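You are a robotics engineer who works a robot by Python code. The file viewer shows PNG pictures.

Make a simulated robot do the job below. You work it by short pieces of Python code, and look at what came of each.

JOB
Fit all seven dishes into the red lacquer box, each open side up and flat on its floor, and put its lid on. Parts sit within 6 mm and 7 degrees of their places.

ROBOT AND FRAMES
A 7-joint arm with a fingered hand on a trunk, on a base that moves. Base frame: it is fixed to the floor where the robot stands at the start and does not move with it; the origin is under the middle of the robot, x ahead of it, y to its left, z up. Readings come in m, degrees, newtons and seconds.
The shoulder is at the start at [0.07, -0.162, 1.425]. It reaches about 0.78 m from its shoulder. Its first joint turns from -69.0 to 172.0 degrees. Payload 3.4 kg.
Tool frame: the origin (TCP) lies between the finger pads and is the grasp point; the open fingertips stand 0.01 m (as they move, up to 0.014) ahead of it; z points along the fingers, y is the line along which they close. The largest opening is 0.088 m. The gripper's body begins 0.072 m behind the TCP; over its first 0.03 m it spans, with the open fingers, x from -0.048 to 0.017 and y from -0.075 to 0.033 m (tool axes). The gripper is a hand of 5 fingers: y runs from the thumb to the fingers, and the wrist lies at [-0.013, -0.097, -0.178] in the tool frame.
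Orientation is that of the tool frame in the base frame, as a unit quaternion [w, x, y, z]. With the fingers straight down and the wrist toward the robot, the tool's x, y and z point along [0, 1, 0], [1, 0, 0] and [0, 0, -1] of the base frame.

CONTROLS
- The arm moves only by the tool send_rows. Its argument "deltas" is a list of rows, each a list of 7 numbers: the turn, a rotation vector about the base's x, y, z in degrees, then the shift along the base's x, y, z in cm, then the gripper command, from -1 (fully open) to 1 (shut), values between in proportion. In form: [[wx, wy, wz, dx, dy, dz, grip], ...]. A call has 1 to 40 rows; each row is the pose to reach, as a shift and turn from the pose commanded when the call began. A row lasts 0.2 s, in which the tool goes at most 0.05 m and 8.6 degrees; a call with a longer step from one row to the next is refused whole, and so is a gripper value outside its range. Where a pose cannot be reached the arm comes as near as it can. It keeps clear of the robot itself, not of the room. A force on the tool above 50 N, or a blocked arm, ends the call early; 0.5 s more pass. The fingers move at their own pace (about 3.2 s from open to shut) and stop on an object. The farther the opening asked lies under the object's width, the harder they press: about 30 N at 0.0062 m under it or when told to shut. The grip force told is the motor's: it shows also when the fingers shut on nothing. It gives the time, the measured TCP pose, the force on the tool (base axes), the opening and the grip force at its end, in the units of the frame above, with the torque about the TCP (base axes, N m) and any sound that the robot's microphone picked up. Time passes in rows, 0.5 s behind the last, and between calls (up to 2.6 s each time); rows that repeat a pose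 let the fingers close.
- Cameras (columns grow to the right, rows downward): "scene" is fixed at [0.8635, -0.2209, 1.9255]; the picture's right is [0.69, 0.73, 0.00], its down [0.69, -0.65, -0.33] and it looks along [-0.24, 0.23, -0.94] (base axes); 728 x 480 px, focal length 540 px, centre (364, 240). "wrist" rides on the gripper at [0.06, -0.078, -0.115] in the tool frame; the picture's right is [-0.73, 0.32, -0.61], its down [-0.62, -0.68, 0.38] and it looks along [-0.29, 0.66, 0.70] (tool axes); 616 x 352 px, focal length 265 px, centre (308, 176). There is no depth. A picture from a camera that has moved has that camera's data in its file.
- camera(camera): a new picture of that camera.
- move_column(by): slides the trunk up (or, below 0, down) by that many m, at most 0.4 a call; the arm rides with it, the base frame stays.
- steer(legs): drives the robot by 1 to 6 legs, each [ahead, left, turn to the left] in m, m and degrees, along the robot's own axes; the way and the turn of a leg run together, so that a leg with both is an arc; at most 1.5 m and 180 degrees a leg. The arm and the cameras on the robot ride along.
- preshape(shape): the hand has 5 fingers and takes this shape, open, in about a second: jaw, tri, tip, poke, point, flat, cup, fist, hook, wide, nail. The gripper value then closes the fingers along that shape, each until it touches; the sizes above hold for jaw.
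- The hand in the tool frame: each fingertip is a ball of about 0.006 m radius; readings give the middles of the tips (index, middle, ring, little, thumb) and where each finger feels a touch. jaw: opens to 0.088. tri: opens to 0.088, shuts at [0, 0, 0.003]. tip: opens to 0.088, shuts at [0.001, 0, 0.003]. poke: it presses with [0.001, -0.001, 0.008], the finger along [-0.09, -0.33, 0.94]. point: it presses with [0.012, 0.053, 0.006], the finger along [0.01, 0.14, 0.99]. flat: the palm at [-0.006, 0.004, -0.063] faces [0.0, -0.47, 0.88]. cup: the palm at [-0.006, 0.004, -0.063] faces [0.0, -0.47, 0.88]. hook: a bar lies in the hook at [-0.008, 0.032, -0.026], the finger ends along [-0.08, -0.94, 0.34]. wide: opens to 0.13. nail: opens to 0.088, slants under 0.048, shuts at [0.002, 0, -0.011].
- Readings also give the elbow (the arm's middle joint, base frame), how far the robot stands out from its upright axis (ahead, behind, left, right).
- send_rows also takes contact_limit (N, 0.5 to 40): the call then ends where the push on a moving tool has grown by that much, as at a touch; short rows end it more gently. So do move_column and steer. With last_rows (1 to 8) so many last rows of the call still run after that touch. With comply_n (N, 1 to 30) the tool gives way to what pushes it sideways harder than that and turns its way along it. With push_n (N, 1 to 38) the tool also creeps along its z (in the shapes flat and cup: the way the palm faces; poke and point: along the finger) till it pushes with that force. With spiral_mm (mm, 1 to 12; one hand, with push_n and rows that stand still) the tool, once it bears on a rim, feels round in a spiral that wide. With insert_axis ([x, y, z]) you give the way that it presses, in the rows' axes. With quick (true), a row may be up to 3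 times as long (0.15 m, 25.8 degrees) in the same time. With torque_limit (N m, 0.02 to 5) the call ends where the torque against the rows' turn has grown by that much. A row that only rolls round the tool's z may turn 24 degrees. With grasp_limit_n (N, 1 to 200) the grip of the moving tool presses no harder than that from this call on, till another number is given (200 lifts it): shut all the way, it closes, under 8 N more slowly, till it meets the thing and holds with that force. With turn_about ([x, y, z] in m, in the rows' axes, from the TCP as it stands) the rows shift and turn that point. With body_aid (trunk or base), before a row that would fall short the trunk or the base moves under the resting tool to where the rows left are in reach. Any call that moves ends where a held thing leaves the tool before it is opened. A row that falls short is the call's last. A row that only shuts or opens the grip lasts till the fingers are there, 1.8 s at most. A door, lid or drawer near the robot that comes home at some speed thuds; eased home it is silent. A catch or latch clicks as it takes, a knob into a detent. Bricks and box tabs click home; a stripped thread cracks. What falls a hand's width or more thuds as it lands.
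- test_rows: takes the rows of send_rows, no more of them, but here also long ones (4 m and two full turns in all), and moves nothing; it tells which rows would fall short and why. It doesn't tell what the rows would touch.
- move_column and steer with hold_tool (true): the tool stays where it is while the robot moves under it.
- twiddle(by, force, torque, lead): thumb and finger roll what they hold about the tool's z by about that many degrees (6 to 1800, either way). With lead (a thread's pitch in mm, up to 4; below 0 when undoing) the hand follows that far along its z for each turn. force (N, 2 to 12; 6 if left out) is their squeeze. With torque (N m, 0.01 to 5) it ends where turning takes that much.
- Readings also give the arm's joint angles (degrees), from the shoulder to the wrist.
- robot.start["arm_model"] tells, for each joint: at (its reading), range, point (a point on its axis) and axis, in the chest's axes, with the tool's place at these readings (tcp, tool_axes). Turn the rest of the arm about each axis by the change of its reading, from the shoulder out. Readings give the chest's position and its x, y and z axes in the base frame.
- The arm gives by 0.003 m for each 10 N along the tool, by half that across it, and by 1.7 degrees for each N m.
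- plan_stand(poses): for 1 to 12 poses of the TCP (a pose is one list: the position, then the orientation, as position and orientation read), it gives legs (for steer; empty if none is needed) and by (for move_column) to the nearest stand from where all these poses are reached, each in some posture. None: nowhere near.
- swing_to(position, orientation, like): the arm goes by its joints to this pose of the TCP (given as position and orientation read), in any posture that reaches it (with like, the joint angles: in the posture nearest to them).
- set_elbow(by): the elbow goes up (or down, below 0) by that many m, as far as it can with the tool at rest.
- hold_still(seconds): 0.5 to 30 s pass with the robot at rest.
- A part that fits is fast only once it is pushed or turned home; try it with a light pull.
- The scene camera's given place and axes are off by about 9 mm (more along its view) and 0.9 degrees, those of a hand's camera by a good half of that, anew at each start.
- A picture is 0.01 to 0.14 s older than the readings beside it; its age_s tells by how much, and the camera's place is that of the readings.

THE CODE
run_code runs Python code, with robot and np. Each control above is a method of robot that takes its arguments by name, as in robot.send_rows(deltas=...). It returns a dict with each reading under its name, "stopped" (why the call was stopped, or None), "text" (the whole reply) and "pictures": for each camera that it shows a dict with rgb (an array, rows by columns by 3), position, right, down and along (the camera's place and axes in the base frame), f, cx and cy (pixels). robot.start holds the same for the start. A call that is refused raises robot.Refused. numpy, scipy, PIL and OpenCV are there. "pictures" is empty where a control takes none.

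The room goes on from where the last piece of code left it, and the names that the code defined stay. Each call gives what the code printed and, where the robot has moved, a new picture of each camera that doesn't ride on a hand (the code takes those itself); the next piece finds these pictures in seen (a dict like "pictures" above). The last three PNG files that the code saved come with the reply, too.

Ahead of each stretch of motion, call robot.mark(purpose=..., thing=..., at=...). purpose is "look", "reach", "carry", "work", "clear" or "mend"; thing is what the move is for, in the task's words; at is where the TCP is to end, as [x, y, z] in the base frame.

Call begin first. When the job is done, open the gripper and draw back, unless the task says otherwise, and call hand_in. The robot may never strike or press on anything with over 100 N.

Request:
begin()

```text
The code runs in /workdir/runs/start0.
clock: 0.0
position: [0.2333, 0.1418, 0.9604]
orientation: [0.0, 0.707, 0.707, 0.001]
force: [1.2, -0.5, -0.8]
moment: [0.02, -0.01, 0.01]
grip_width: 0.0877
grip_force: 0.0
shape: jaw
fingertips: [[0.0051, 0.0497, 0.0018], [-0.0089, 0.0498, 0.0029], [-0.0236, 0.05, 0.0002], [-0.0358, 0.048, -0.0165], [0.0, -0.0503, 0.0012]]
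joint angles: [-13.0, -6.3, -63.4, 99.6, -46.7, -80.2, 60.6]
elbow: [0.0141, -0.1016, 1.1258]
trunk travel left (down, up): [-0.911, 0.029]
robot x, y, heading: [0.0011, 0.0001, 0.3]
stands out: [0.298, 0.261, 0.261, 0.261]
chest position: [-0.0013, 0.0001, 1.425]
chest axes: [[1.0, 0.0, 0.0005], [0.0, 1.0, 0.0004], [-0.0005, -0.0004, 1.0]]
at 0 s; pictures: scene
```

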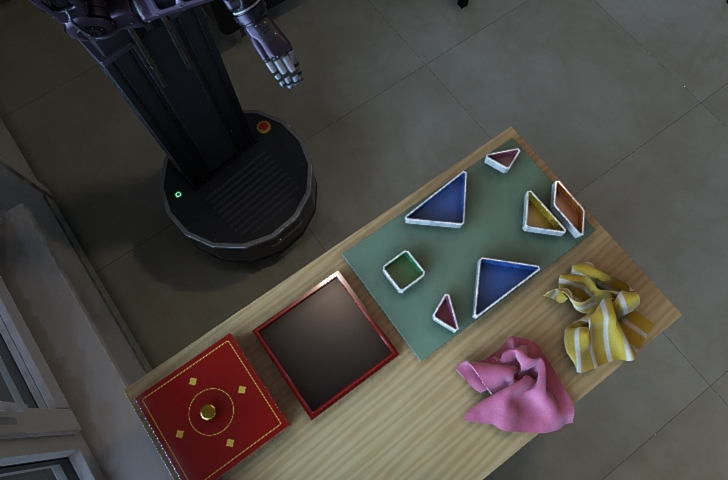

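```python
import numpy as np, cv2
from PIL import Image
print(robot.start.keys())
print(robot.start['arm_model'])
r=robot.camera(camera='scene')
p=r['pictures']['scene']
print({k:v for k,v in p.items() if k!='rgb'})
im=p['rgb']
Image.fromarray(im).resize((728*2,480*2),Image.LANCZOS).save('s0.png')
Image.fromarray(im[120:380,330:620]).resize((290*5,260*5),Image.BICUBIC).save('s1.png')
r=robot.camera(camera='wrist')
w=r['pictures']['wrist']
print({k:v for k,v in w.items() if k!='rgb'})
Image.fromarray(w['rgb']).resize((616*2,352*2),Image.LANCZOS).save('w0.png')
```

```text
dict_keys(['stopped', 'text', 'clock', 'position', 'orientation', 'force', 'moment', 'grip_width', 'grip_force', 'shape', 'fingertips', 'joint angles', 'elbow', 'trunk travel left (down, up)', 'robot x, y, heading', 'stands out', 'chest position', 'chest axes', 'pictures', 'arm_model'])
{'at': [-13.03, -6.28, -63.41, 99.58, -46.68, -80.21, 60.58], 'range': [[-66.0, 170.0], [-23.0, 147.0], [-147.0, 147.0], [2.0, 144.0], [-164.0, 164.0], [-81.0, 81.0], [-172.0, 172.0]], 'point': [[0.0707, -0.0946, 0.0], [0.0707, -0.1611, 0.0], [0.0499, -0.151, -0.0897], [0.0144, -0.1021, -0.2993], [0.0511, -0.0231, -0.3136], [0.1379, 0.1293, -0.2861], [0.171, 0.1292, -0.3301]], 'axis': [[0.0, -1.0, 0.0004], [-0.9741, 0.0001, 0.226], [-0.2247, 0.1089, -0.9683], [0.8601, -0.4449, -0.2496], [0.489, 0.8584, 0.155], [0.6958, -0.4911, 0.5241], [0.6015, -0.0004, -0.7989]], 'slides': [False, False, False, False, False, False, False], 'tcp': [0.2347, 0.1418, -0.464], 'tool_axes': [[0.0, 1.0, -0.0005], [1.0, 0.0, -0.0004], [-0.0004, -0.0005, -1.0]]}
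{'position': array([ 0.8635, -0.2209,  1.9255]), 'right': array([0.6861, 0.7276, 0.    ]), 'down': array([ 0.6871, -0.6479, -0.329 ]), 'along': array([-0.2393,  0.2257, -0.9443]), 'f': 540.1, 'cx': 364.0, 'cy': 240.0, 'age_s': 0.022}
{'position': array([0.1553, 0.2002, 1.0764]), 'right': array([ 0.3217, -0.7268,  0.6069]), 'down': array([-0.6813, -0.6228, -0.3848]), 'along': array([ 0.6576, -0.2896, -0.6954]), 'f': 264.7, 'cx': 308.0, 'cy': 176.0, 'age_s': 0.02}
at 0 s; pictures: s0.png, s1.png, w0.png
```

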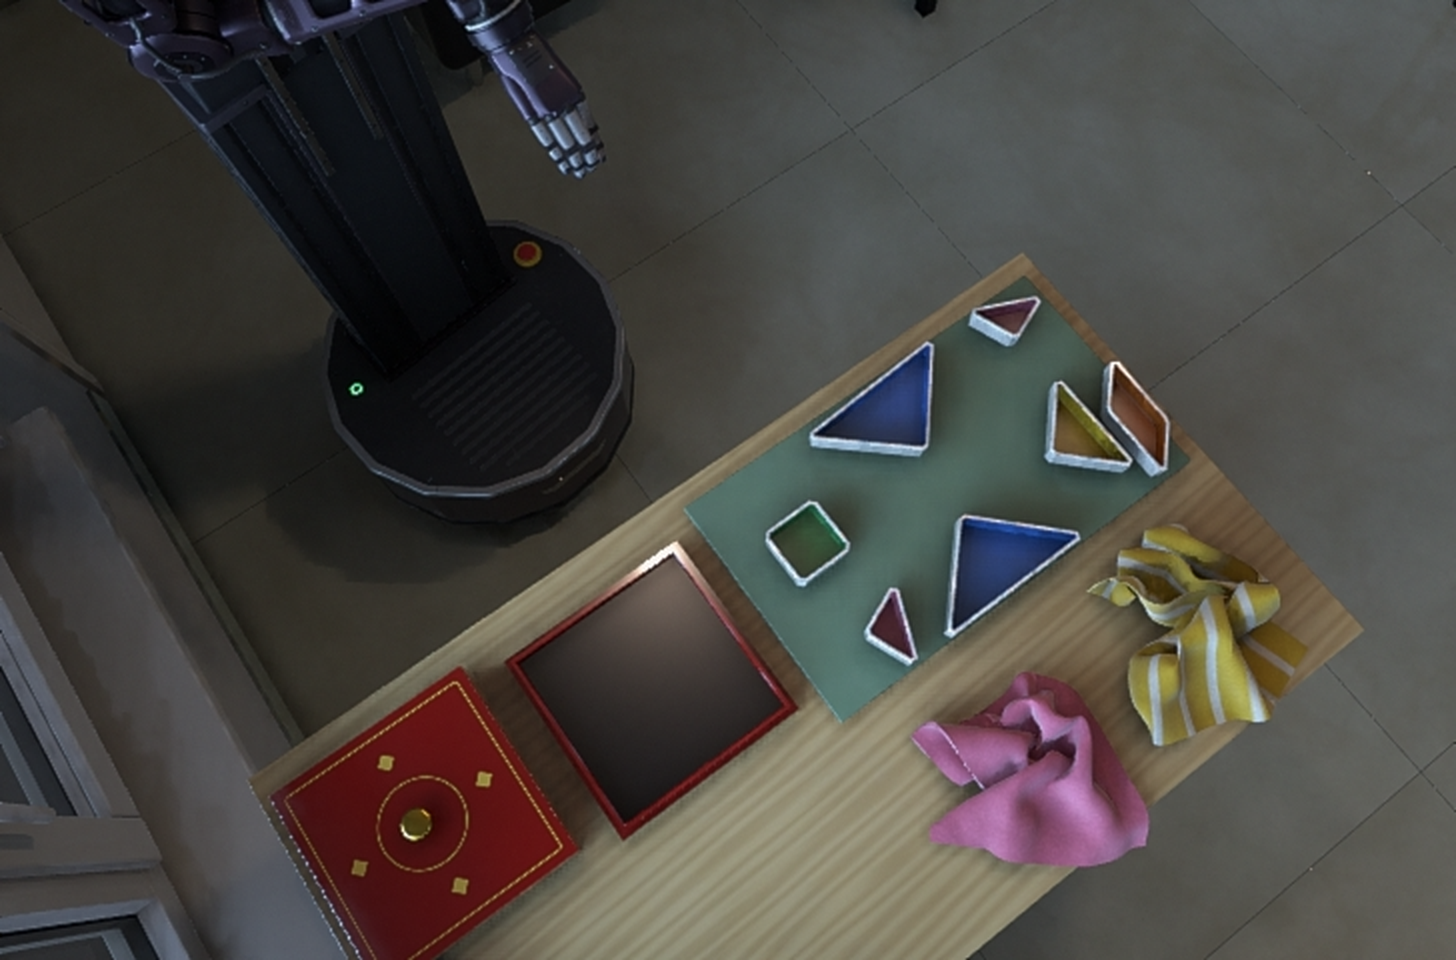

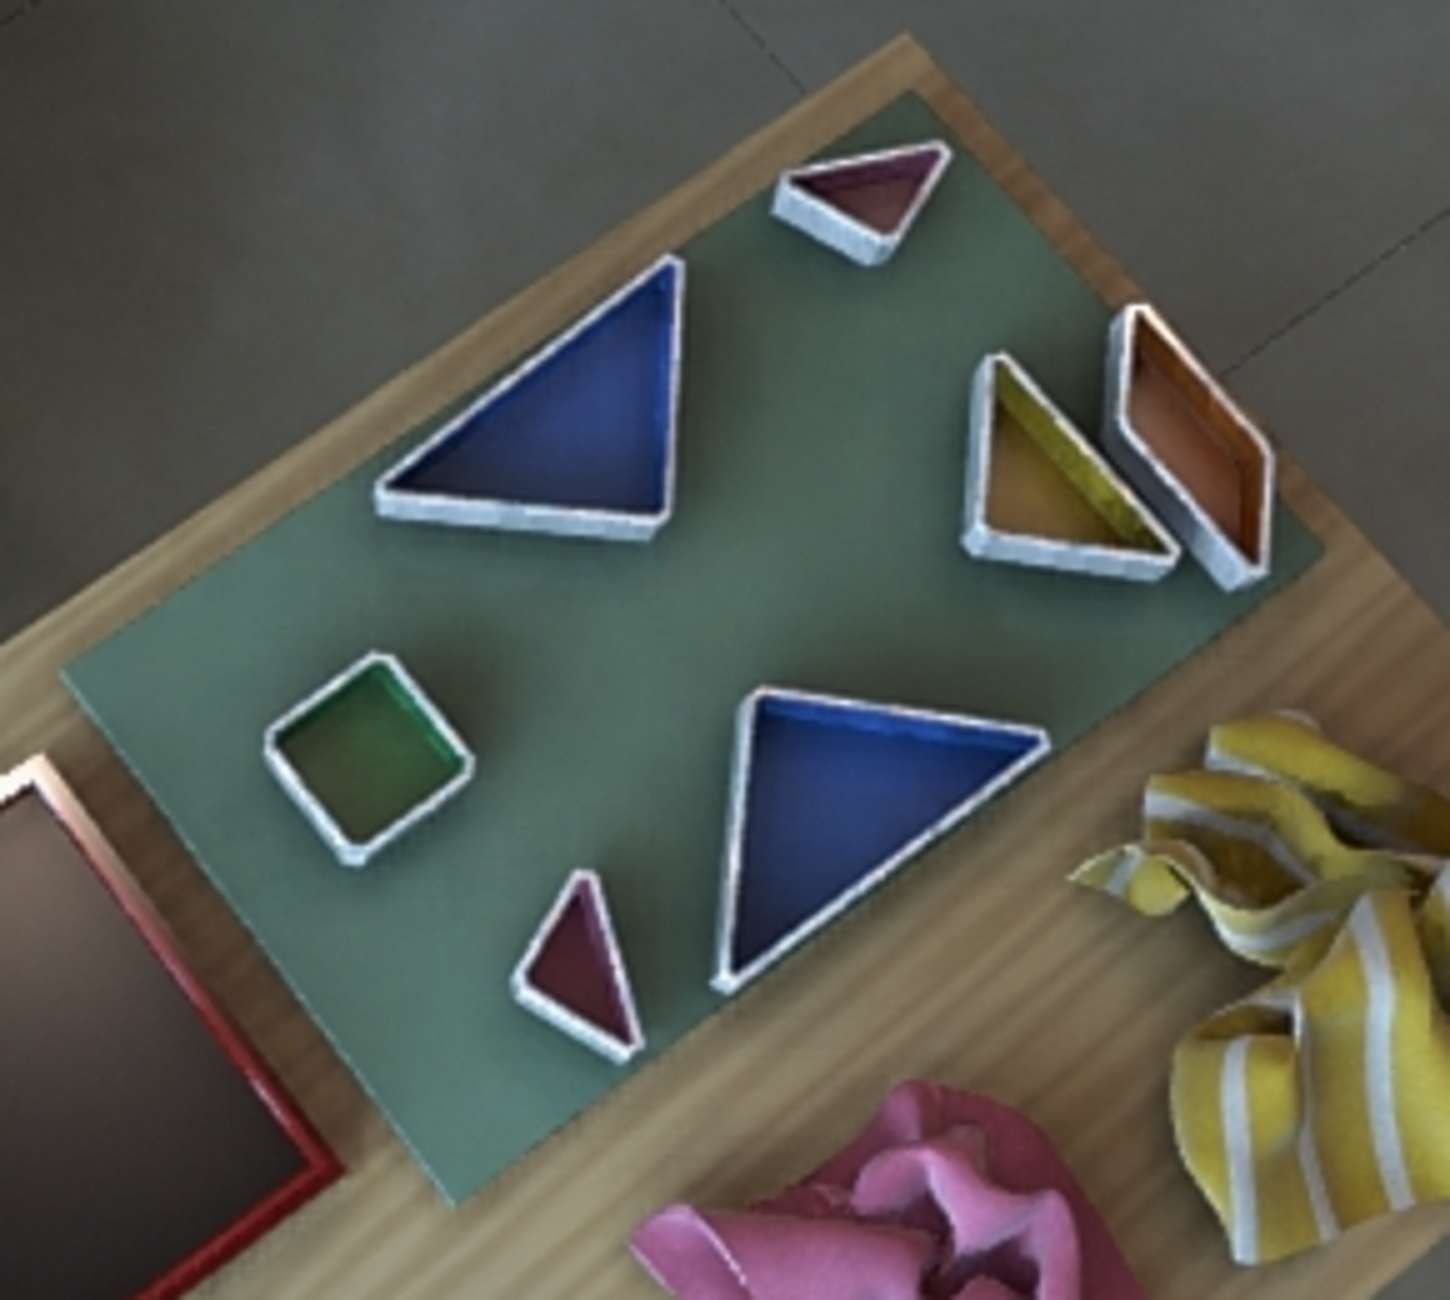

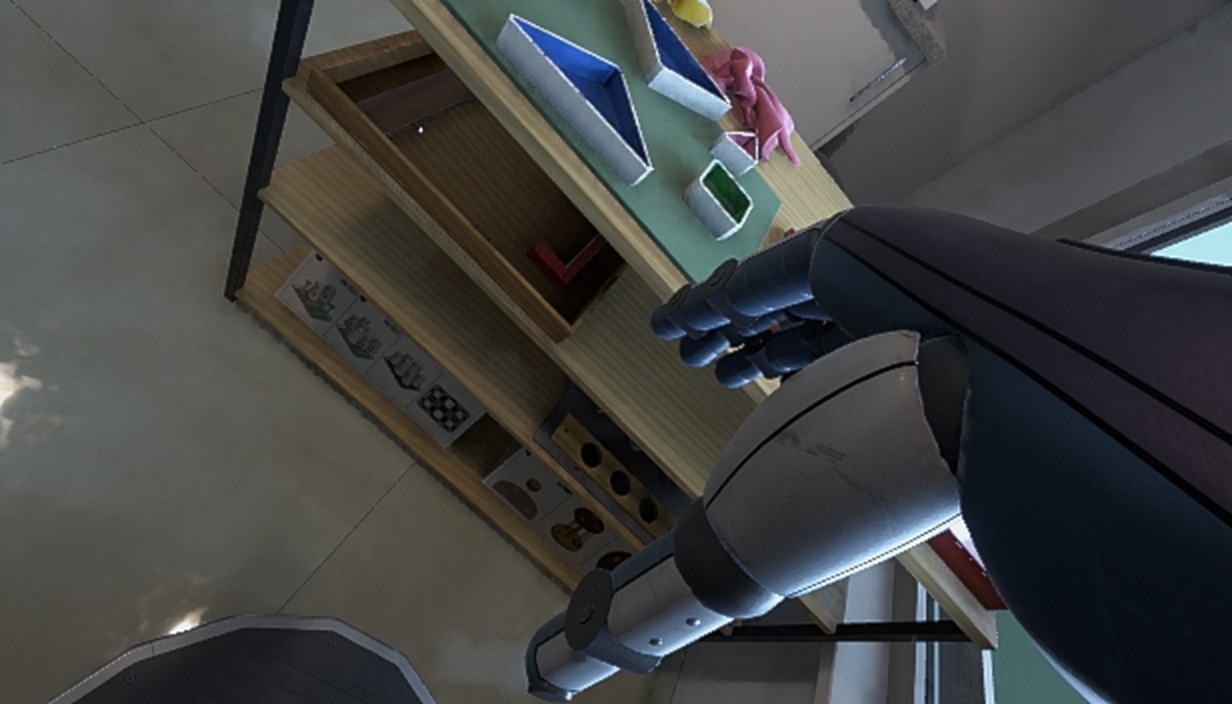

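```python
def grab(cam,n=6):
    ims=[];
    for i in range(n):
        p=robot.camera(camera=cam)['pictures'][cam]; ims.append(p['rgb'].astype(float))
    p=dict(p); p['rgb']=np.mean(ims,0).clip(0,255).astype(np.uint8); p['f32']=np.mean(ims,0)
    return p
S0=grab('scene'); W0=grab('wrist')
def crop(p,x0,y0,x1,y1,s,name,grid=10,gamma=1.0):
    im=p['rgb'] if isinstance(p,dict) else p
    c=cv2.resize(im[y0:y1,x0:x1],None,fx=s,fy=s,interpolation=cv2.INTER_CUBIC)
    if gamma!=1: c=(255*(c/255.)**gamma).astype(np.uint8)
    c=np.ascontiguousarray(c)
    if grid:
        for x in range((x0//grid+1)*grid,x1,grid):
            X=int((x-x0+0.5)*s); cv2.line(c,(X,0),(X,8),(255,255,0),1); cv2.putText(c,str(x),(X-12,20),0,0.4,(255,255,0),1)
        for y in range((y0//grid+1)*grid,y1,grid):
            Y=int((y-y0+0.5)*s); cv2.line(c,(0,Y),(8,Y),(255,255,0),1); cv2.putText(c,str(y),(10,Y+4),0,0.4,(255,255,0),1)
    Image.fromarray(c).save(name)
crop(W0,230,0,410,140,8,'a.png')
crop(S0,370,160,550,340,8,'b.png')
crop(S0,120,260,410,480,5,'c.png',gamma=0.7)
print(robot.camera(camera='scene')['clock'] if 'clock' in robot.camera(camera='scene') else None)
```

```text
None
at 0 s; pictures: a.png, b.png, c.png
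```

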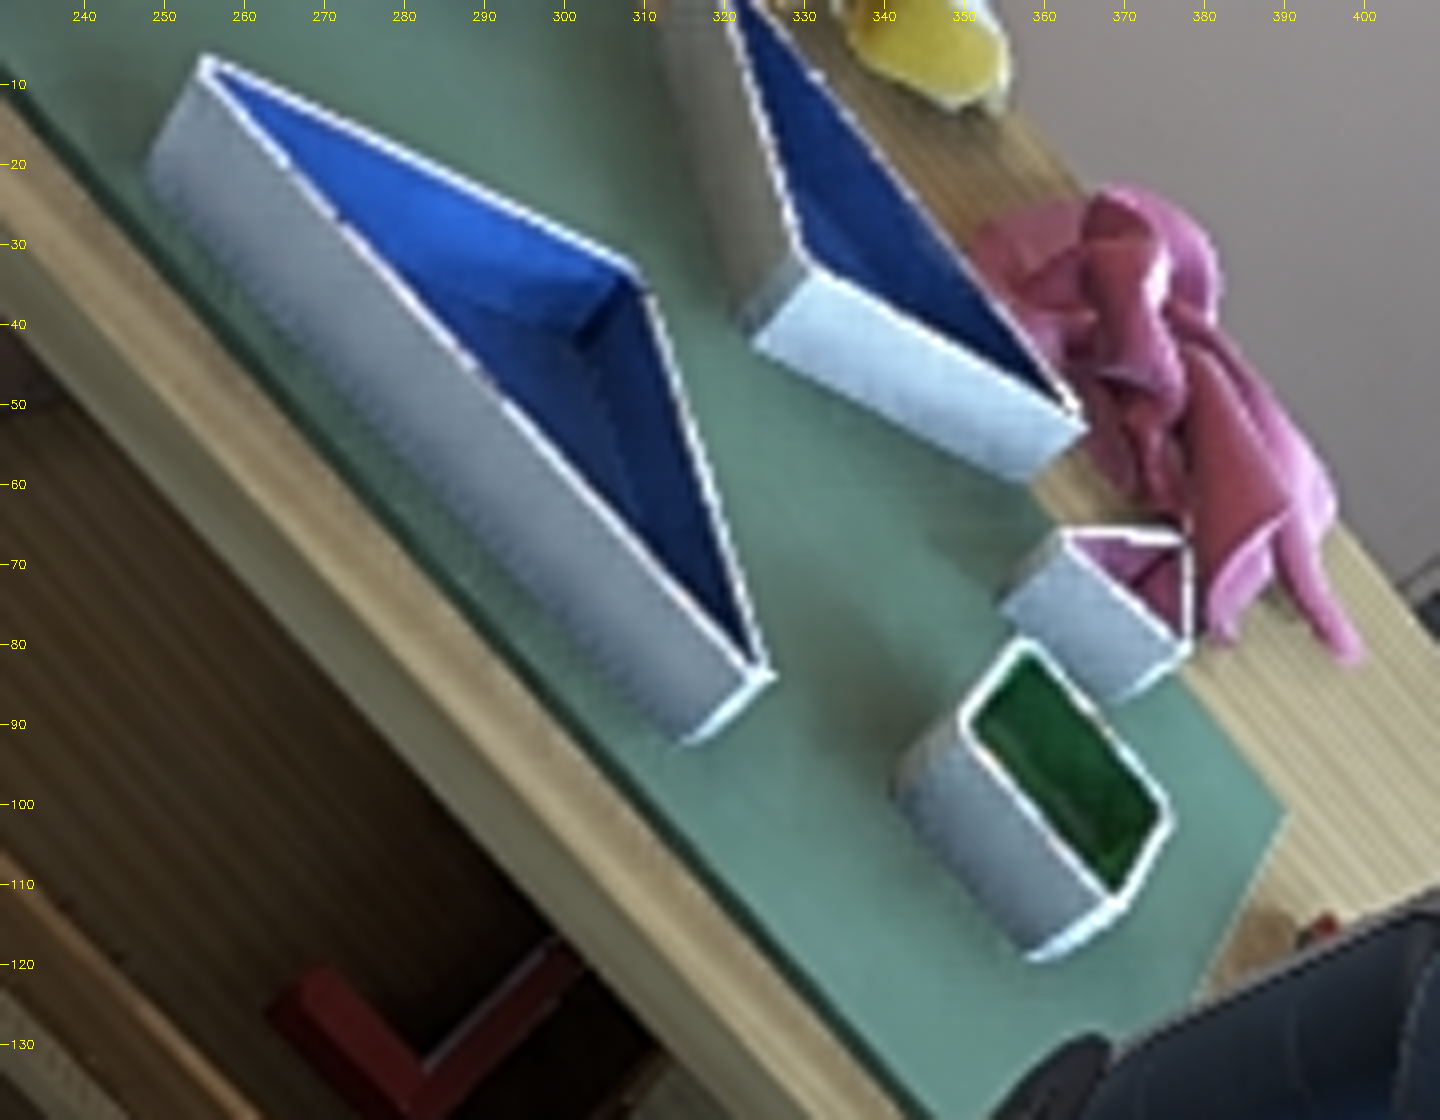

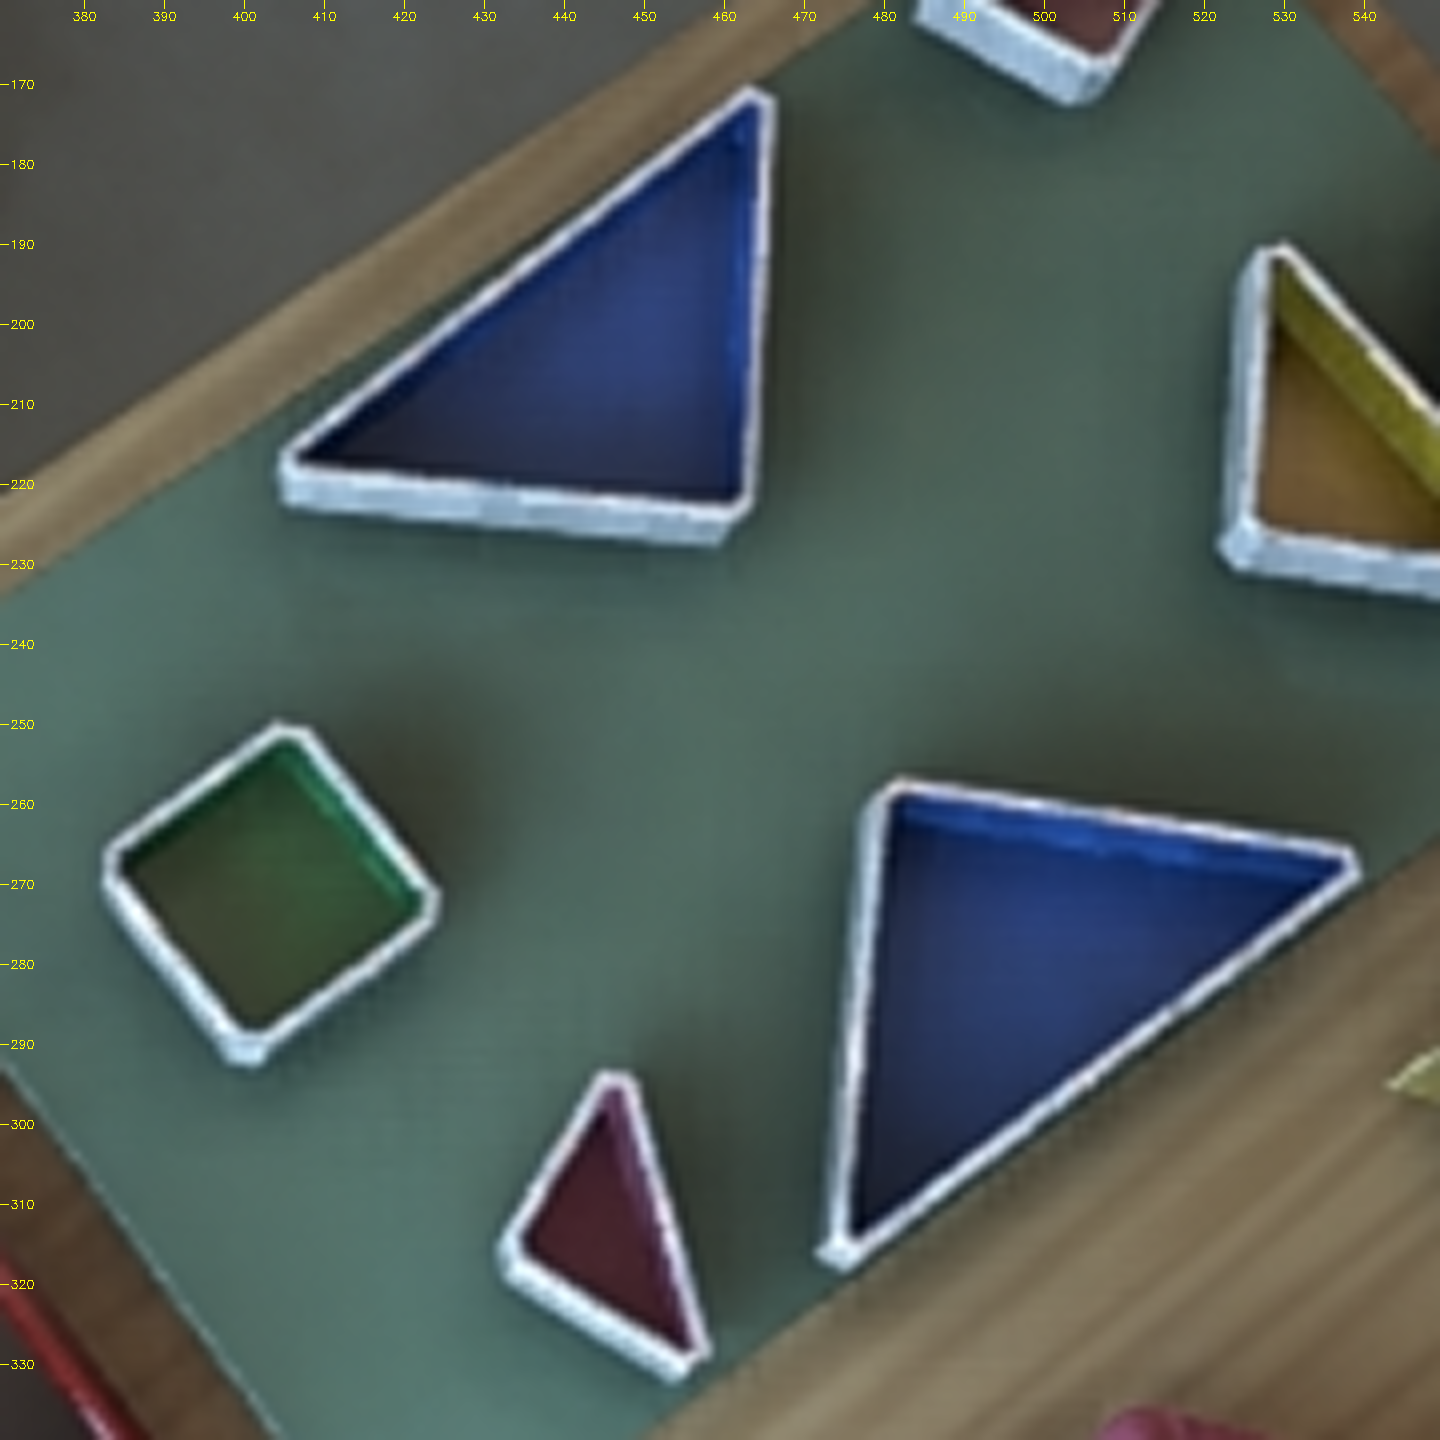

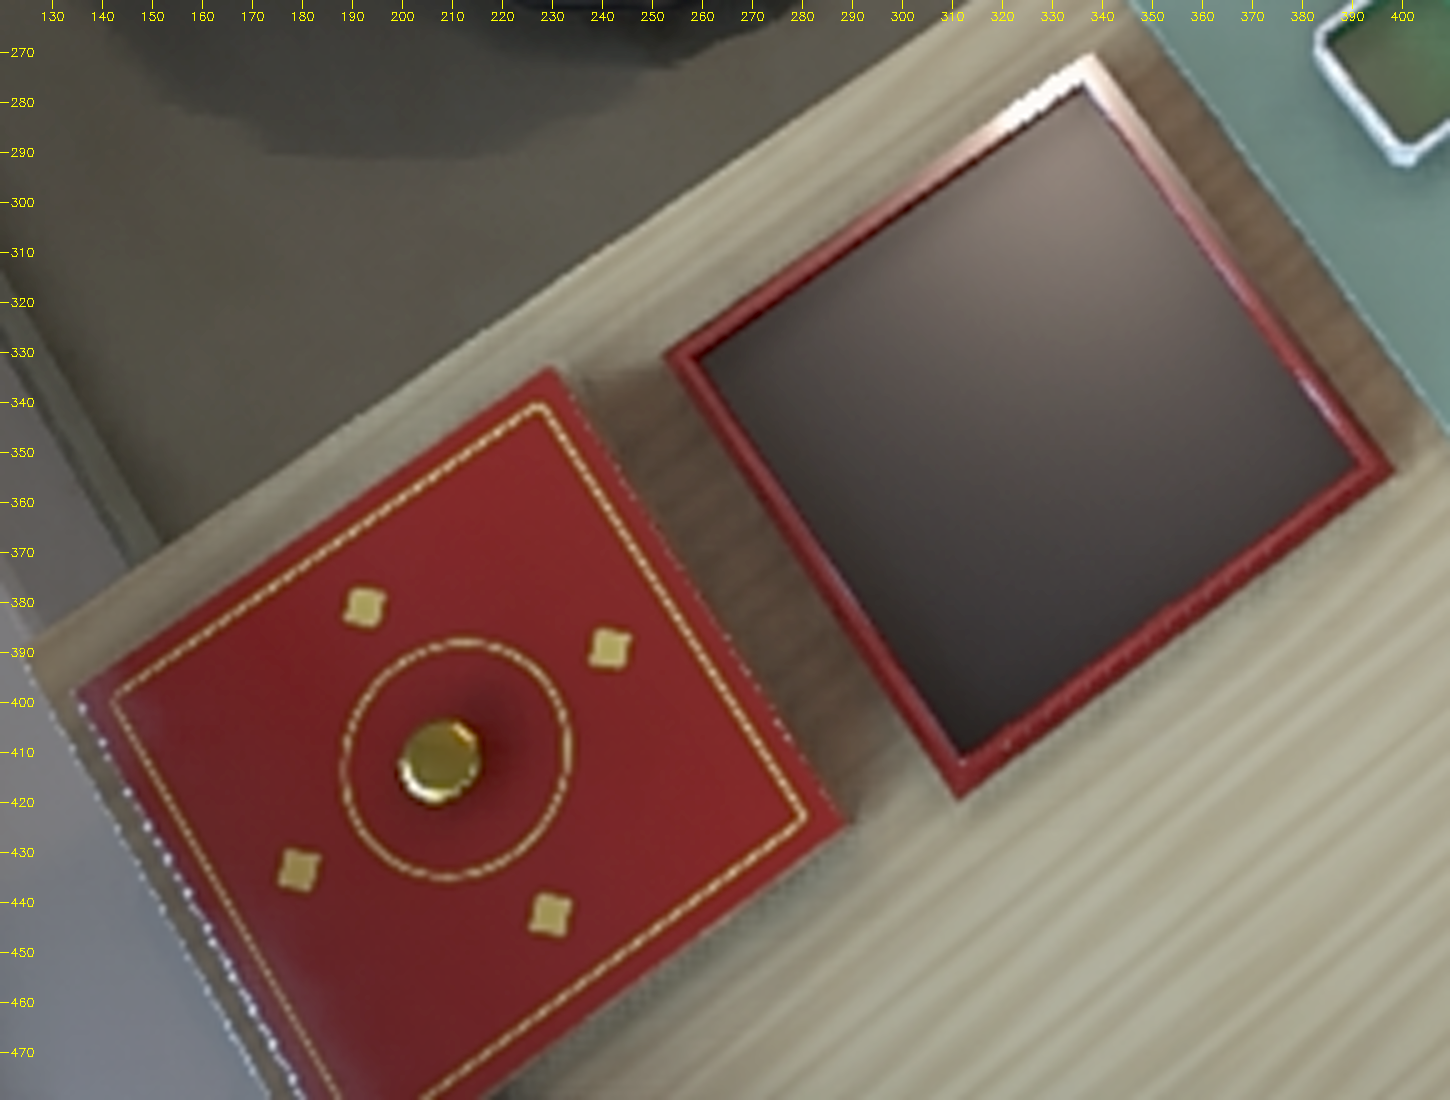

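```python
def ray(p,u,v):
    d=p['along']+p['right']*(u-p['cx'])/p['f']+p['down']*(v-p['cy'])/p['f']
    return np.array(p['position']),d/np.linalg.norm(d)
def tri(rays):
    A=np.zeros((3,3));b=np.zeros(3)
    for o,d in rays:
        M=np.eye(3)-np.outer(d,d);A+=M;b+=M@o
    x=np.linalg.solve(A,b)
    return x,[np.linalg.norm(np.cross(x-o,d)) for o,d in rays]
def onz(p,u,v,z):
    o,d=ray(p,u,v); return o+d*(z-o[2])/d[2]
def proj(p,X):
    X=np.asarray(X)-p['position']
    z=X@p['along']
    return np.stack([p['cx']+p['f']*(X@p['right'])/z,p['cy']+p['f']*(X@p['down'])/z],-1)
sb=lambda X,Y:(370+X/8,160+Y/8); wa=lambda X,Y:(230+X/8,Y/8)
pairs=[(sb(760,97),wa(207,65)),(sb(742,510),wa(638,280)),(sb(287,465),wa(765,675)),(sb(890,790),wa(808,262)),(sb(843,1248),wa(1078,418)),
(sb(290,732),wa(965,718)),(sb(432,902),wa(1025,645)),(sb(250,1043),wa(1168,812)),(sb(112,865),wa(1115,905)),((330+455/5,120+1205/5),wa(1288,808))]
np.set_printoptions(precision=4,suppress=True)
for a,b in pairs:
    x,e=tri([ray(S0,*a),ray(W0,*b)]); print(x,np.round(e,4))
```

```text
[0.622  0.3172 0.8189] [0.0045 0.0045]
[0.7036 0.2237 0.8172] [0.0038 0.0038]
[0.6086 0.1425 0.8191] [0.003 0.003]
[0.786  0.194  0.8179] [0.0034 0.0034]
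[0.862  0.0968 0.8161] [0.001 0.001]
[0.6642 0.0904 0.8189] [0.0015 0.0015]
[0.7232 0.0835 0.8171] [0.0028 0.0028]
[0.7172 0.0215 0.8173] [0.0027 0.0027]
[0.6572 0.0289 0.8172] [0.0027 0.0027]
[ 0.8484 -0.0466  0.7883] [0.0016 0.0016]
at 0 s; pictures: none, as the robot has not moved
```

```python
def ortho(p,z,x0,x1,y0,y1,res,name=None,gamma=1,grid=0.02,polys=()):
    # image: right = -y, up = +x
    xs=np.arange(x1,x0,-res)-res/2; ys=np.arange(y1,y0,-res)-res/2
    X,Y=np.meshgrid(xs,ys,indexing='ij')
    P=np.stack([X,Y,np.full_like(X,z)],-1)
    uv=proj(p,P).astype(np.float32)-0.5
    uv[((P-p['position'])@p['along'])<0.01]=-100
    c=cv2.remap(p['rgb'],uv[...,0],uv[...,1],cv2.INTER_CUBIC)
    if gamma!=1: c=(255*(c/255.)**gamma).astype(np.uint8)
    c=np.ascontiguousarray(c)
    if grid:
        for x in np.arange(np.ceil(x0/grid)*grid,x1,grid):
            V=int((x1-x)/res); cv2.line(c,(0,V),(8,V),(255,255,0),1); cv2.putText(c,'%.2f'%x,(10,V+4),0,0.4,(255,255,0),1)
        for y in np.arange(np.ceil(y0/grid)*grid,y1,grid):
            U=int((y1-y)/res); cv2.line(c,(U,0),(U,8),(255,255,0),1); cv2.putText(c,'%.2f'%y,(U-14,20),0,0.4,(255,255,0),1)
    for pl in polys:
        q=np.array([[(y1-a[1])/res-0.5,(x1-a[0])/res-0.5] for a in pl])
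        cv2.polylines(c,[np.round(q*16).astype(np.int32)],True,(0,255,0),1,cv2.LINE_AA,4)
    if name: Image.fromarray(c).save(name)
    return c
ortho(S0,0.818,0.55,0.95,-0.05,0.55,0.0004,'a.png')
ortho(S0,0.818,0.53,0.93,-0.58,0.02,0.0004,'b.png',gamma=0.7)
ortho(S0,0.79,0.4,1.2,-0.7,0.7,0.001,'c.png',gamma=0.7,grid=0.1);
```

```text
at 0 s; pictures: a.png, b.png, c.png
```

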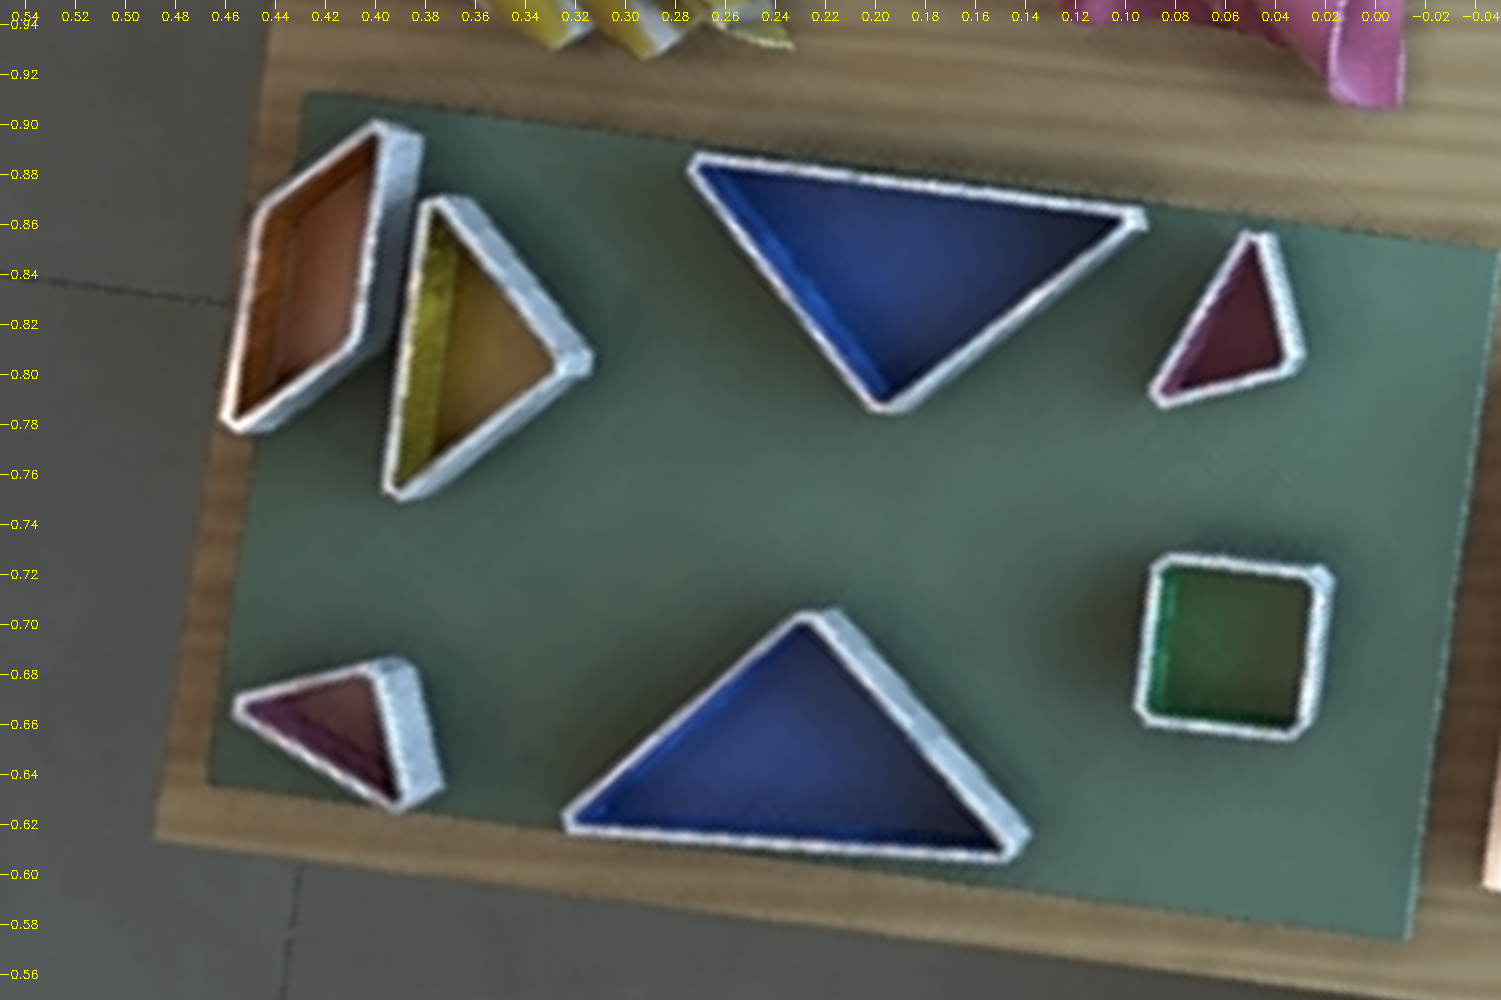

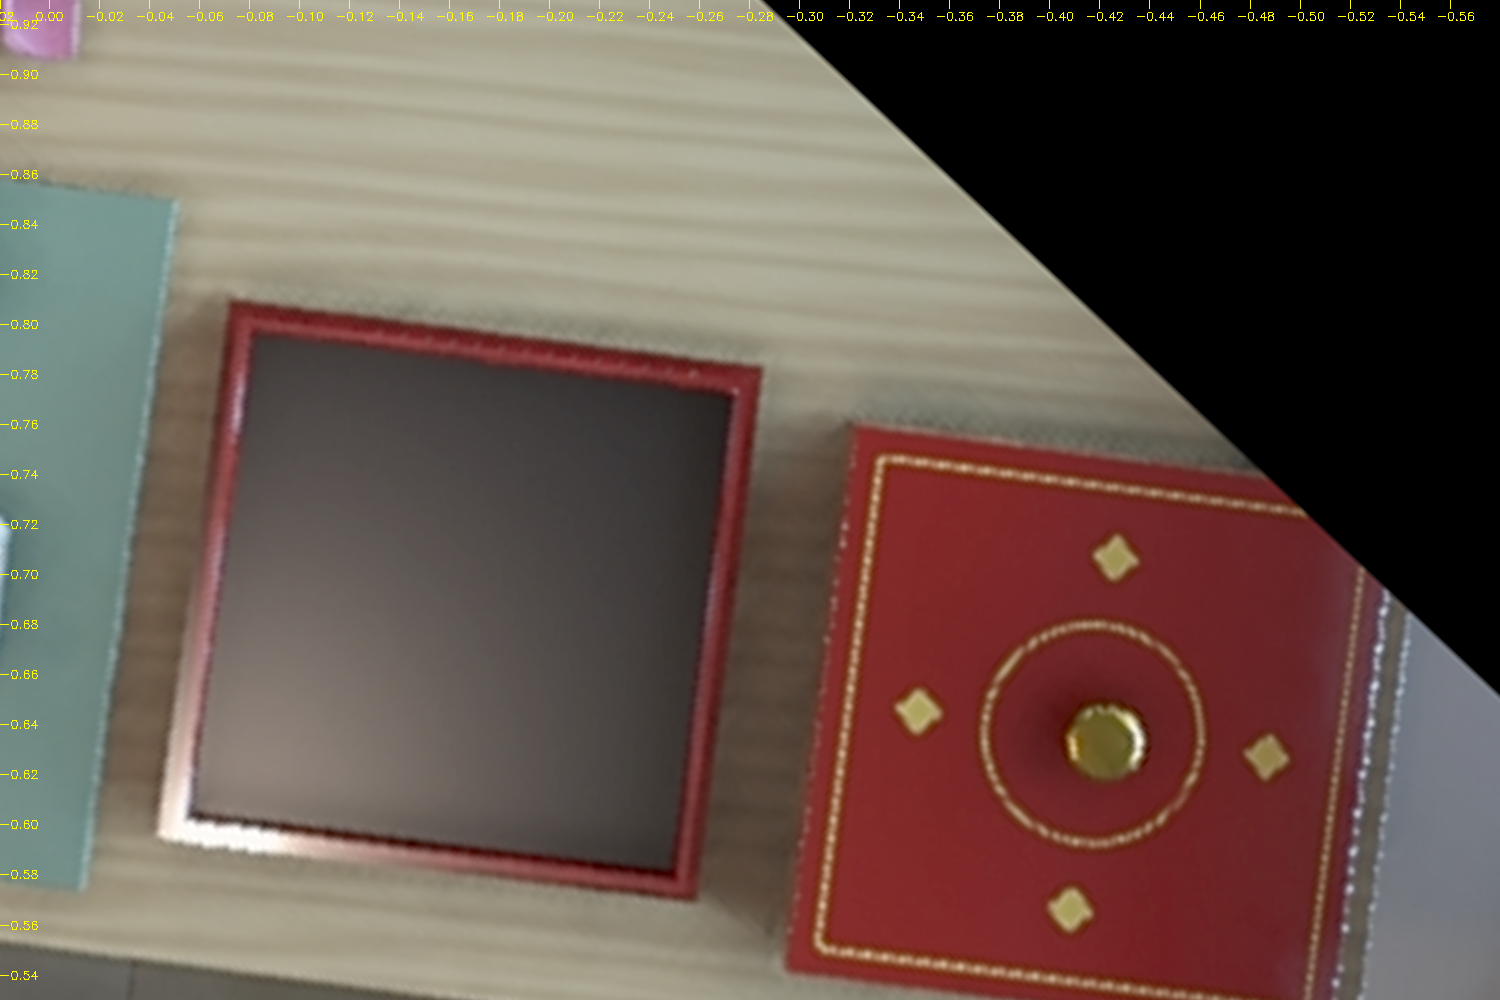

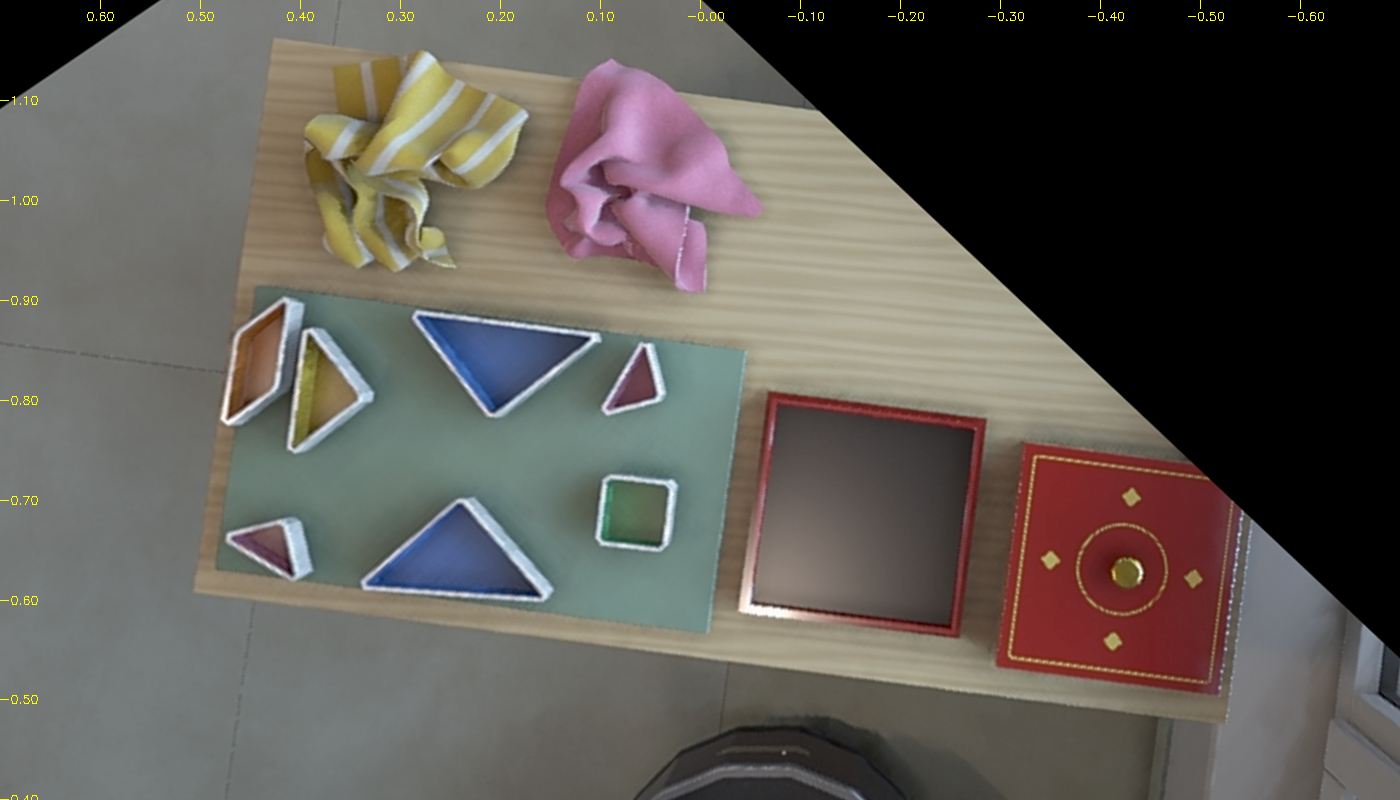

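```python
from scipy.optimize import least_squares
from scipy.spatial.transform import Rotation as Rot
import time
def oa(U,V): return np.array([0.95-V*0.0004,0.55-U*0.0004])
# ideal shapes in tangram units (side 4), CCW, centred on the centroid
s2=np.sqrt(2)
IDEAL={'big':np.array([[-2,0],[2,0],[0,2.]]),'med':np.array([[-s2,0],[s2,0],[0,s2]]),'small':np.array([[-1,0],[1,0],[0,1.]]),
'sq':np.array([[-1,-1],[1,-1],[1,1],[-1,1.]])/s2,'parR':np.array([[0,0],[2,0],[3,1],[1,1.]]),'parL':np.array([[1,0],[3,0],[2,1],[0,1.]])}
for k in IDEAL: IDEAL[k]=IDEAL[k]-IDEAL[k].mean(0)
def inset(P,d):
    n=len(P);out=[];d=np.broadcast_to(d,(n,))
    for i in range(n):
        a=P[i]-P[i-1];b=P[(i+1)%n]-P[i];a=a/np.linalg.norm(a);b=b/np.linalg.norm(b)
        na=np.array([-a[1],a[0]]);nb=np.array([-b[1],b[0]])
        out.append(P[i]+np.linalg.solve(np.array([na,nb]),[d[i-1],d[i]]))
    return np.array(out)
def chamf(P,cs):
    n=len(P);out=[]
    for i in range(n):
        a=P[i-1]-P[i];b=P[(i+1)%n]-P[i];a=a/np.linalg.norm(a);b=b/np.linalg.norm(b)
        ang=np.degrees(np.arccos(a@b)); c=cs[0] if ang<60 else cs[1] if ang<110 else cs[2]
        out+= [P[i]+a*c,P[i]+b*c]
    return np.array(out)
def clip_inset(P,t):
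    Q=[np.array(q) for q in P];n=len(P)
    for i in range(n):
        e=P[(i+1)%n]-P[i];e=e/np.linalg.norm(e);nn=np.array([-e[1],e[0]])
        f=lambda q:(q-P[i])@nn-t
        R=[]
        for j in range(len(Q)):
            a,b=Q[j],Q[(j+1)%len(Q)];fa,fb=f(a),f(b)
            if fa>=0:R.append(a)
            if fa*fb<0:R.append(a+(b-a)*fa/(fa-fb))
        Q=R
    return np.array(Q)
def R2(a): a=np.radians(a);return np.array([[np.cos(a),-np.sin(a)],[np.sin(a),np.cos(a)]])
rough={'bigA':('big',[(568,825),(1010,855),(808,615)]),'bigB':('big',[(1130,220),(693,163),(882,408)]),
'sq':('sq',[(1142,716),(1297,730),(1312,575),(1162,560)]),'s1':('small',[(1255,235),(1157,400),(1288,365)]),
's2':('small',[(238,708),(397,803),(372,668)]),'med':('med',[(430,203),(393,492),(560,365)]),'par':('parL',[(358,345),(378,125),(258,212),(228,425)])}
D={}
for k,(ty,pts) in rough.items():
    Q=np.array([oa(*a) for a in pts]);P=IDEAL[ty]
    H=(Q-Q.mean(0)).T@P; a=np.degrees(np.arctan2(H[1,0]-H[0,1],H[0,0]+H[1,1]))
    s=np.sum((Q-Q.mean(0))*(P@R2(a).T))/np.sum(P*P)
    D[k]=dict(ty=ty,pose=np.array([*Q.mean(0),a]))
    print(k,D[k]['pose'],s*4,np.abs(Q-Q.mean(0)-s*P@R2(a).T).max())
def T_of(pose,z):
    T=np.eye(4);T[:2,:2]=R2(pose[2]);T[:3,3]=[pose[0],pose[1],z];return T
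def ap(T,P): return np.asarray(P)@T[:3,:3].T+T[:3,3]
def z3(P,z): return np.c_[P,np.full(len(P),z)]
def render(p,T,Po,Pi,h,fl,roi,ss=8):
    # T: frame at rim height. labels 0 bg,1 rim,2 floor,3.. outer walls, 20.. inner walls
    x0,y0,x1,y1=roi
    lab=np.zeros(((y1-y0)*ss,(x1-x0)*ss),np.uint8)
    def px(P): return np.round(((proj(p,ap(T,P))-[x0,y0])*ss-0.5)*16).astype(np.int32)
    c=ap(np.linalg.inv(T),p['position'][None])[0]
    n=len(Po)
    def code(e): return int(np.round(np.degrees(np.arctan2(e[1],e[0]))/22.5))%16
    for i in range(n):
        a,b=Po[i],Po[(i+1)%n];e=b-a
        if (c[:2]-a)@[e[1],-e[0]]>0: cv2.fillConvexPoly(lab,px([[*a,0],[*b,0],[*b,-h],[*a,-h]]),3+code(e),8,4)
    cv2.fillConvexPoly(lab,px(z3(Po,0)),1,8,4)
    m=np.zeros_like(lab);cv2.fillConvexPoly(m,px(z3(Pi,0)),1,8,4)
    l2=np.full_like(lab,2);n=len(Pi)
    for i in range(n):
        a,b=Pi[i],Pi[(i+1)%n];e=b-a
        if (c[:2]-a)@[e[1],-e[0]]<0: cv2.fillConvexPoly(l2,px([[*a,0],[*b,0],[*b,fl-h],[*a,fl-h]]),20+code(e),8,4)
    lab[m>0]=l2[m>0]
    return lab
def cover(lab,labels,ss,sig):
    out=[]
    for l in labels:
        m=(lab==l).astype(np.float32)
        m=cv2.resize(m,(lab.shape[1]//ss,lab.shape[0]//ss),interpolation=cv2.INTER_AREA)
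        if sig>0.05: m=cv2.GaussianBlur(m,(7,7),sig)
        out.append(m)
    return np.array(out)
class Fit:
    def __init__(s,p,T,Po,Pi,h,fl=0.003,ss=8,excl=None,band=2):
        uv=proj(p,ap(T,np.r_[z3(Po,0),z3(Po,-h)]))
        H,W=p['rgb'].shape[:2]
        s.roi=(max(0,int(uv[:,0].min())-6),max(0,int(uv[:,1].min())-6),min(W,int(uv[:,0].max())+7),min(H,int(uv[:,1].max())+7))
        s.ss=ss;x0,y0,x1,y1=s.roi
        lab=render(p,T,Po,Pi,h,fl,s.roi,ss);s.labels=np.unique(lab)
        C=cover(lab,s.labels,ss,0)
        s.mask=cv2.dilate((C.max(0)<0.99).astype(np.uint8),np.ones((2*band+1,2*band+1)))>0
        if excl is not None: s.mask&=~excl[y0:y1,x0:x1]
        s.y=p['f32'][y0:y1,x0:x1][s.mask]
        yy,xx=np.nonzero(s.mask);s.xx=(xx-xx.mean())/(x1-x0);s.yy=(yy-yy.mean())/(y1-y0)
    def res(s,p,T,Po,Pi,h,fl=0.003,sig=0.5):
        C=cover(render(p,T,Po,Pi,h,fl,s.roi,s.ss),s.labels,s.ss,sig)[:,s.mask].T
        ex=[C[:,[i]]*np.c_[s.xx,s.yy,s.xx**2,s.yy**2,s.xx*s.yy] for i,l in enumerate(s.labels) if l in(0,2)]
        A=np.hstack([C]+ex)
        s.col=np.linalg.solve(A.T@A+1e-3*np.eye(A.shape[1]),A.T@s.y)
        return (A@s.col-s.y).ravel()
def gn(f,x,steps,it=8,c=15,verbose=False):
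    x=np.array(x,float);steps=np.array(steps,float)
    cost=lambda r:np.sum(np.log1p((r/c)**2))
    r=f(x)
    for k in range(it):
        J=np.array([(f(x+np.eye(len(x))[i]*steps[i])-f(x-np.eye(len(x))[i]*steps[i]))/2 for i in range(len(x))]).T
        w=1/(1+(r/c)**2)
        Hh=J.T@(J*w[:,None]);dx=-np.linalg.solve(Hh+1e-4*np.diag(np.diag(Hh))+1e-3*np.eye(len(x)),J.T@(w*r))
        best=None
        for a in (2,1,0.5,0.2):
            r2=f(x+a*dx*steps)
            if cost(r2)<cost(r) and (best is None or cost(r2)<cost(best[1])): best=(a,r2)
        if best is None: break
        x=x+best[0]*dx*steps;r=best[1]
        if np.abs(dx).max()<0.05:break
    return x,np.sqrt(np.mean(r**2))
t0=time.time()
for k,d in D.items():
    def geo(x):
        Po=chamf(IDEAL[d['ty']]*x[3]/4,[x[4],x[5],0.002]);return T_of(x[:3],0.818),Po,clip_inset(Po,x[6]),x[7]
    L0={'big':0.195,'med':0.192,'small':0.185,'sq':0.195,'parL':0.192}[d['ty']]
    x=np.array([*d['pose'],L0,0.008,0.005,0.003,0.028])
    for rep in range(2):
        F=Fit(S0,*geo(x))
        x,e=gn(lambda x:F.res(S0,*geo(x)),x,[3e-4,3e-4,0.3,1e-3,1e-3,1e-3,3e-4,1e-3],it=10)
    d['pose']=x[:3].copy();d['x']=x
    print(k,x,round(e,1),F.col[1].round(),round(time.time()-t0))
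```

```text
bigA [  0.644    0.2319 -94.1223] 0.1780606638199465 0.0008000000000000368
bigB [ 0.8445  0.1893 82.4871] 0.17591009067134267 0.0004000000000000392
sq [  0.6919   0.0587 -95.9315] 0.17516894701972727 0.0011000000000000003
s1 [  0.8167   0.0567 149.4471] 0.15304927311163555 0.0003000000000000433
s2 [   0.6595    0.4157 -121.1443] 0.1523600997636849 0.0016000000000000944
med [  0.8087   0.3656 172.8508] 0.16590430976921597 0.0007999999999999327
par [ 0.8393  0.4278 -8.1176] 0.17279804525643352 0.0028666666666665418
bigA [  0.6434   0.2326 -93.9779   0.1949   0.0099   0.0055   0.0031   0.0227] 11.0 [211. 221. 239.] 0
bigB [ 0.8454  0.1895 82.7345  0.1947  0.0108  0.0059  0.0034  0.0215] 11.2 [208. 219. 237.] 1
sq [  0.6912   0.0581 -96.697    0.1951   0.008    0.0061   0.0037   0.0177] 10.0 [213. 230. 240.] 1
s1 [  0.8174   0.0578 149.3933   0.19     0.0102   0.0054   0.0035   0.0185] 9.5 [221. 228. 243.] 1
s2 [   0.658     0.4158 -121.3303    0.1943    0.0108    0.0059    0.0034
    0.024 ] 10.9 [214. 218. 227.] 2
med [  0.809    0.3662 172.6151   0.1958   0.0115   0.0053   0.0038   0.0218] 12.9 [207. 214. 221.] 2
par [ 0.8393  0.4269 -9.3744  0.1973  0.011   0.005   0.0039  0.0221] 27.6 [223. 220. 224.] 2
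at 0 s; pictures: none, as the robot has not moved
```

```python
from scipy.ndimage import map_coordinates
import matplotlib
```

```text
Traceback (most recent call last):
  File "code6", line 3, in <module>
    import matplotlib
ModuleNotFoundError: No module named 'matplotlib'
at 0 s; pictures: none, as the robot has not moved
```

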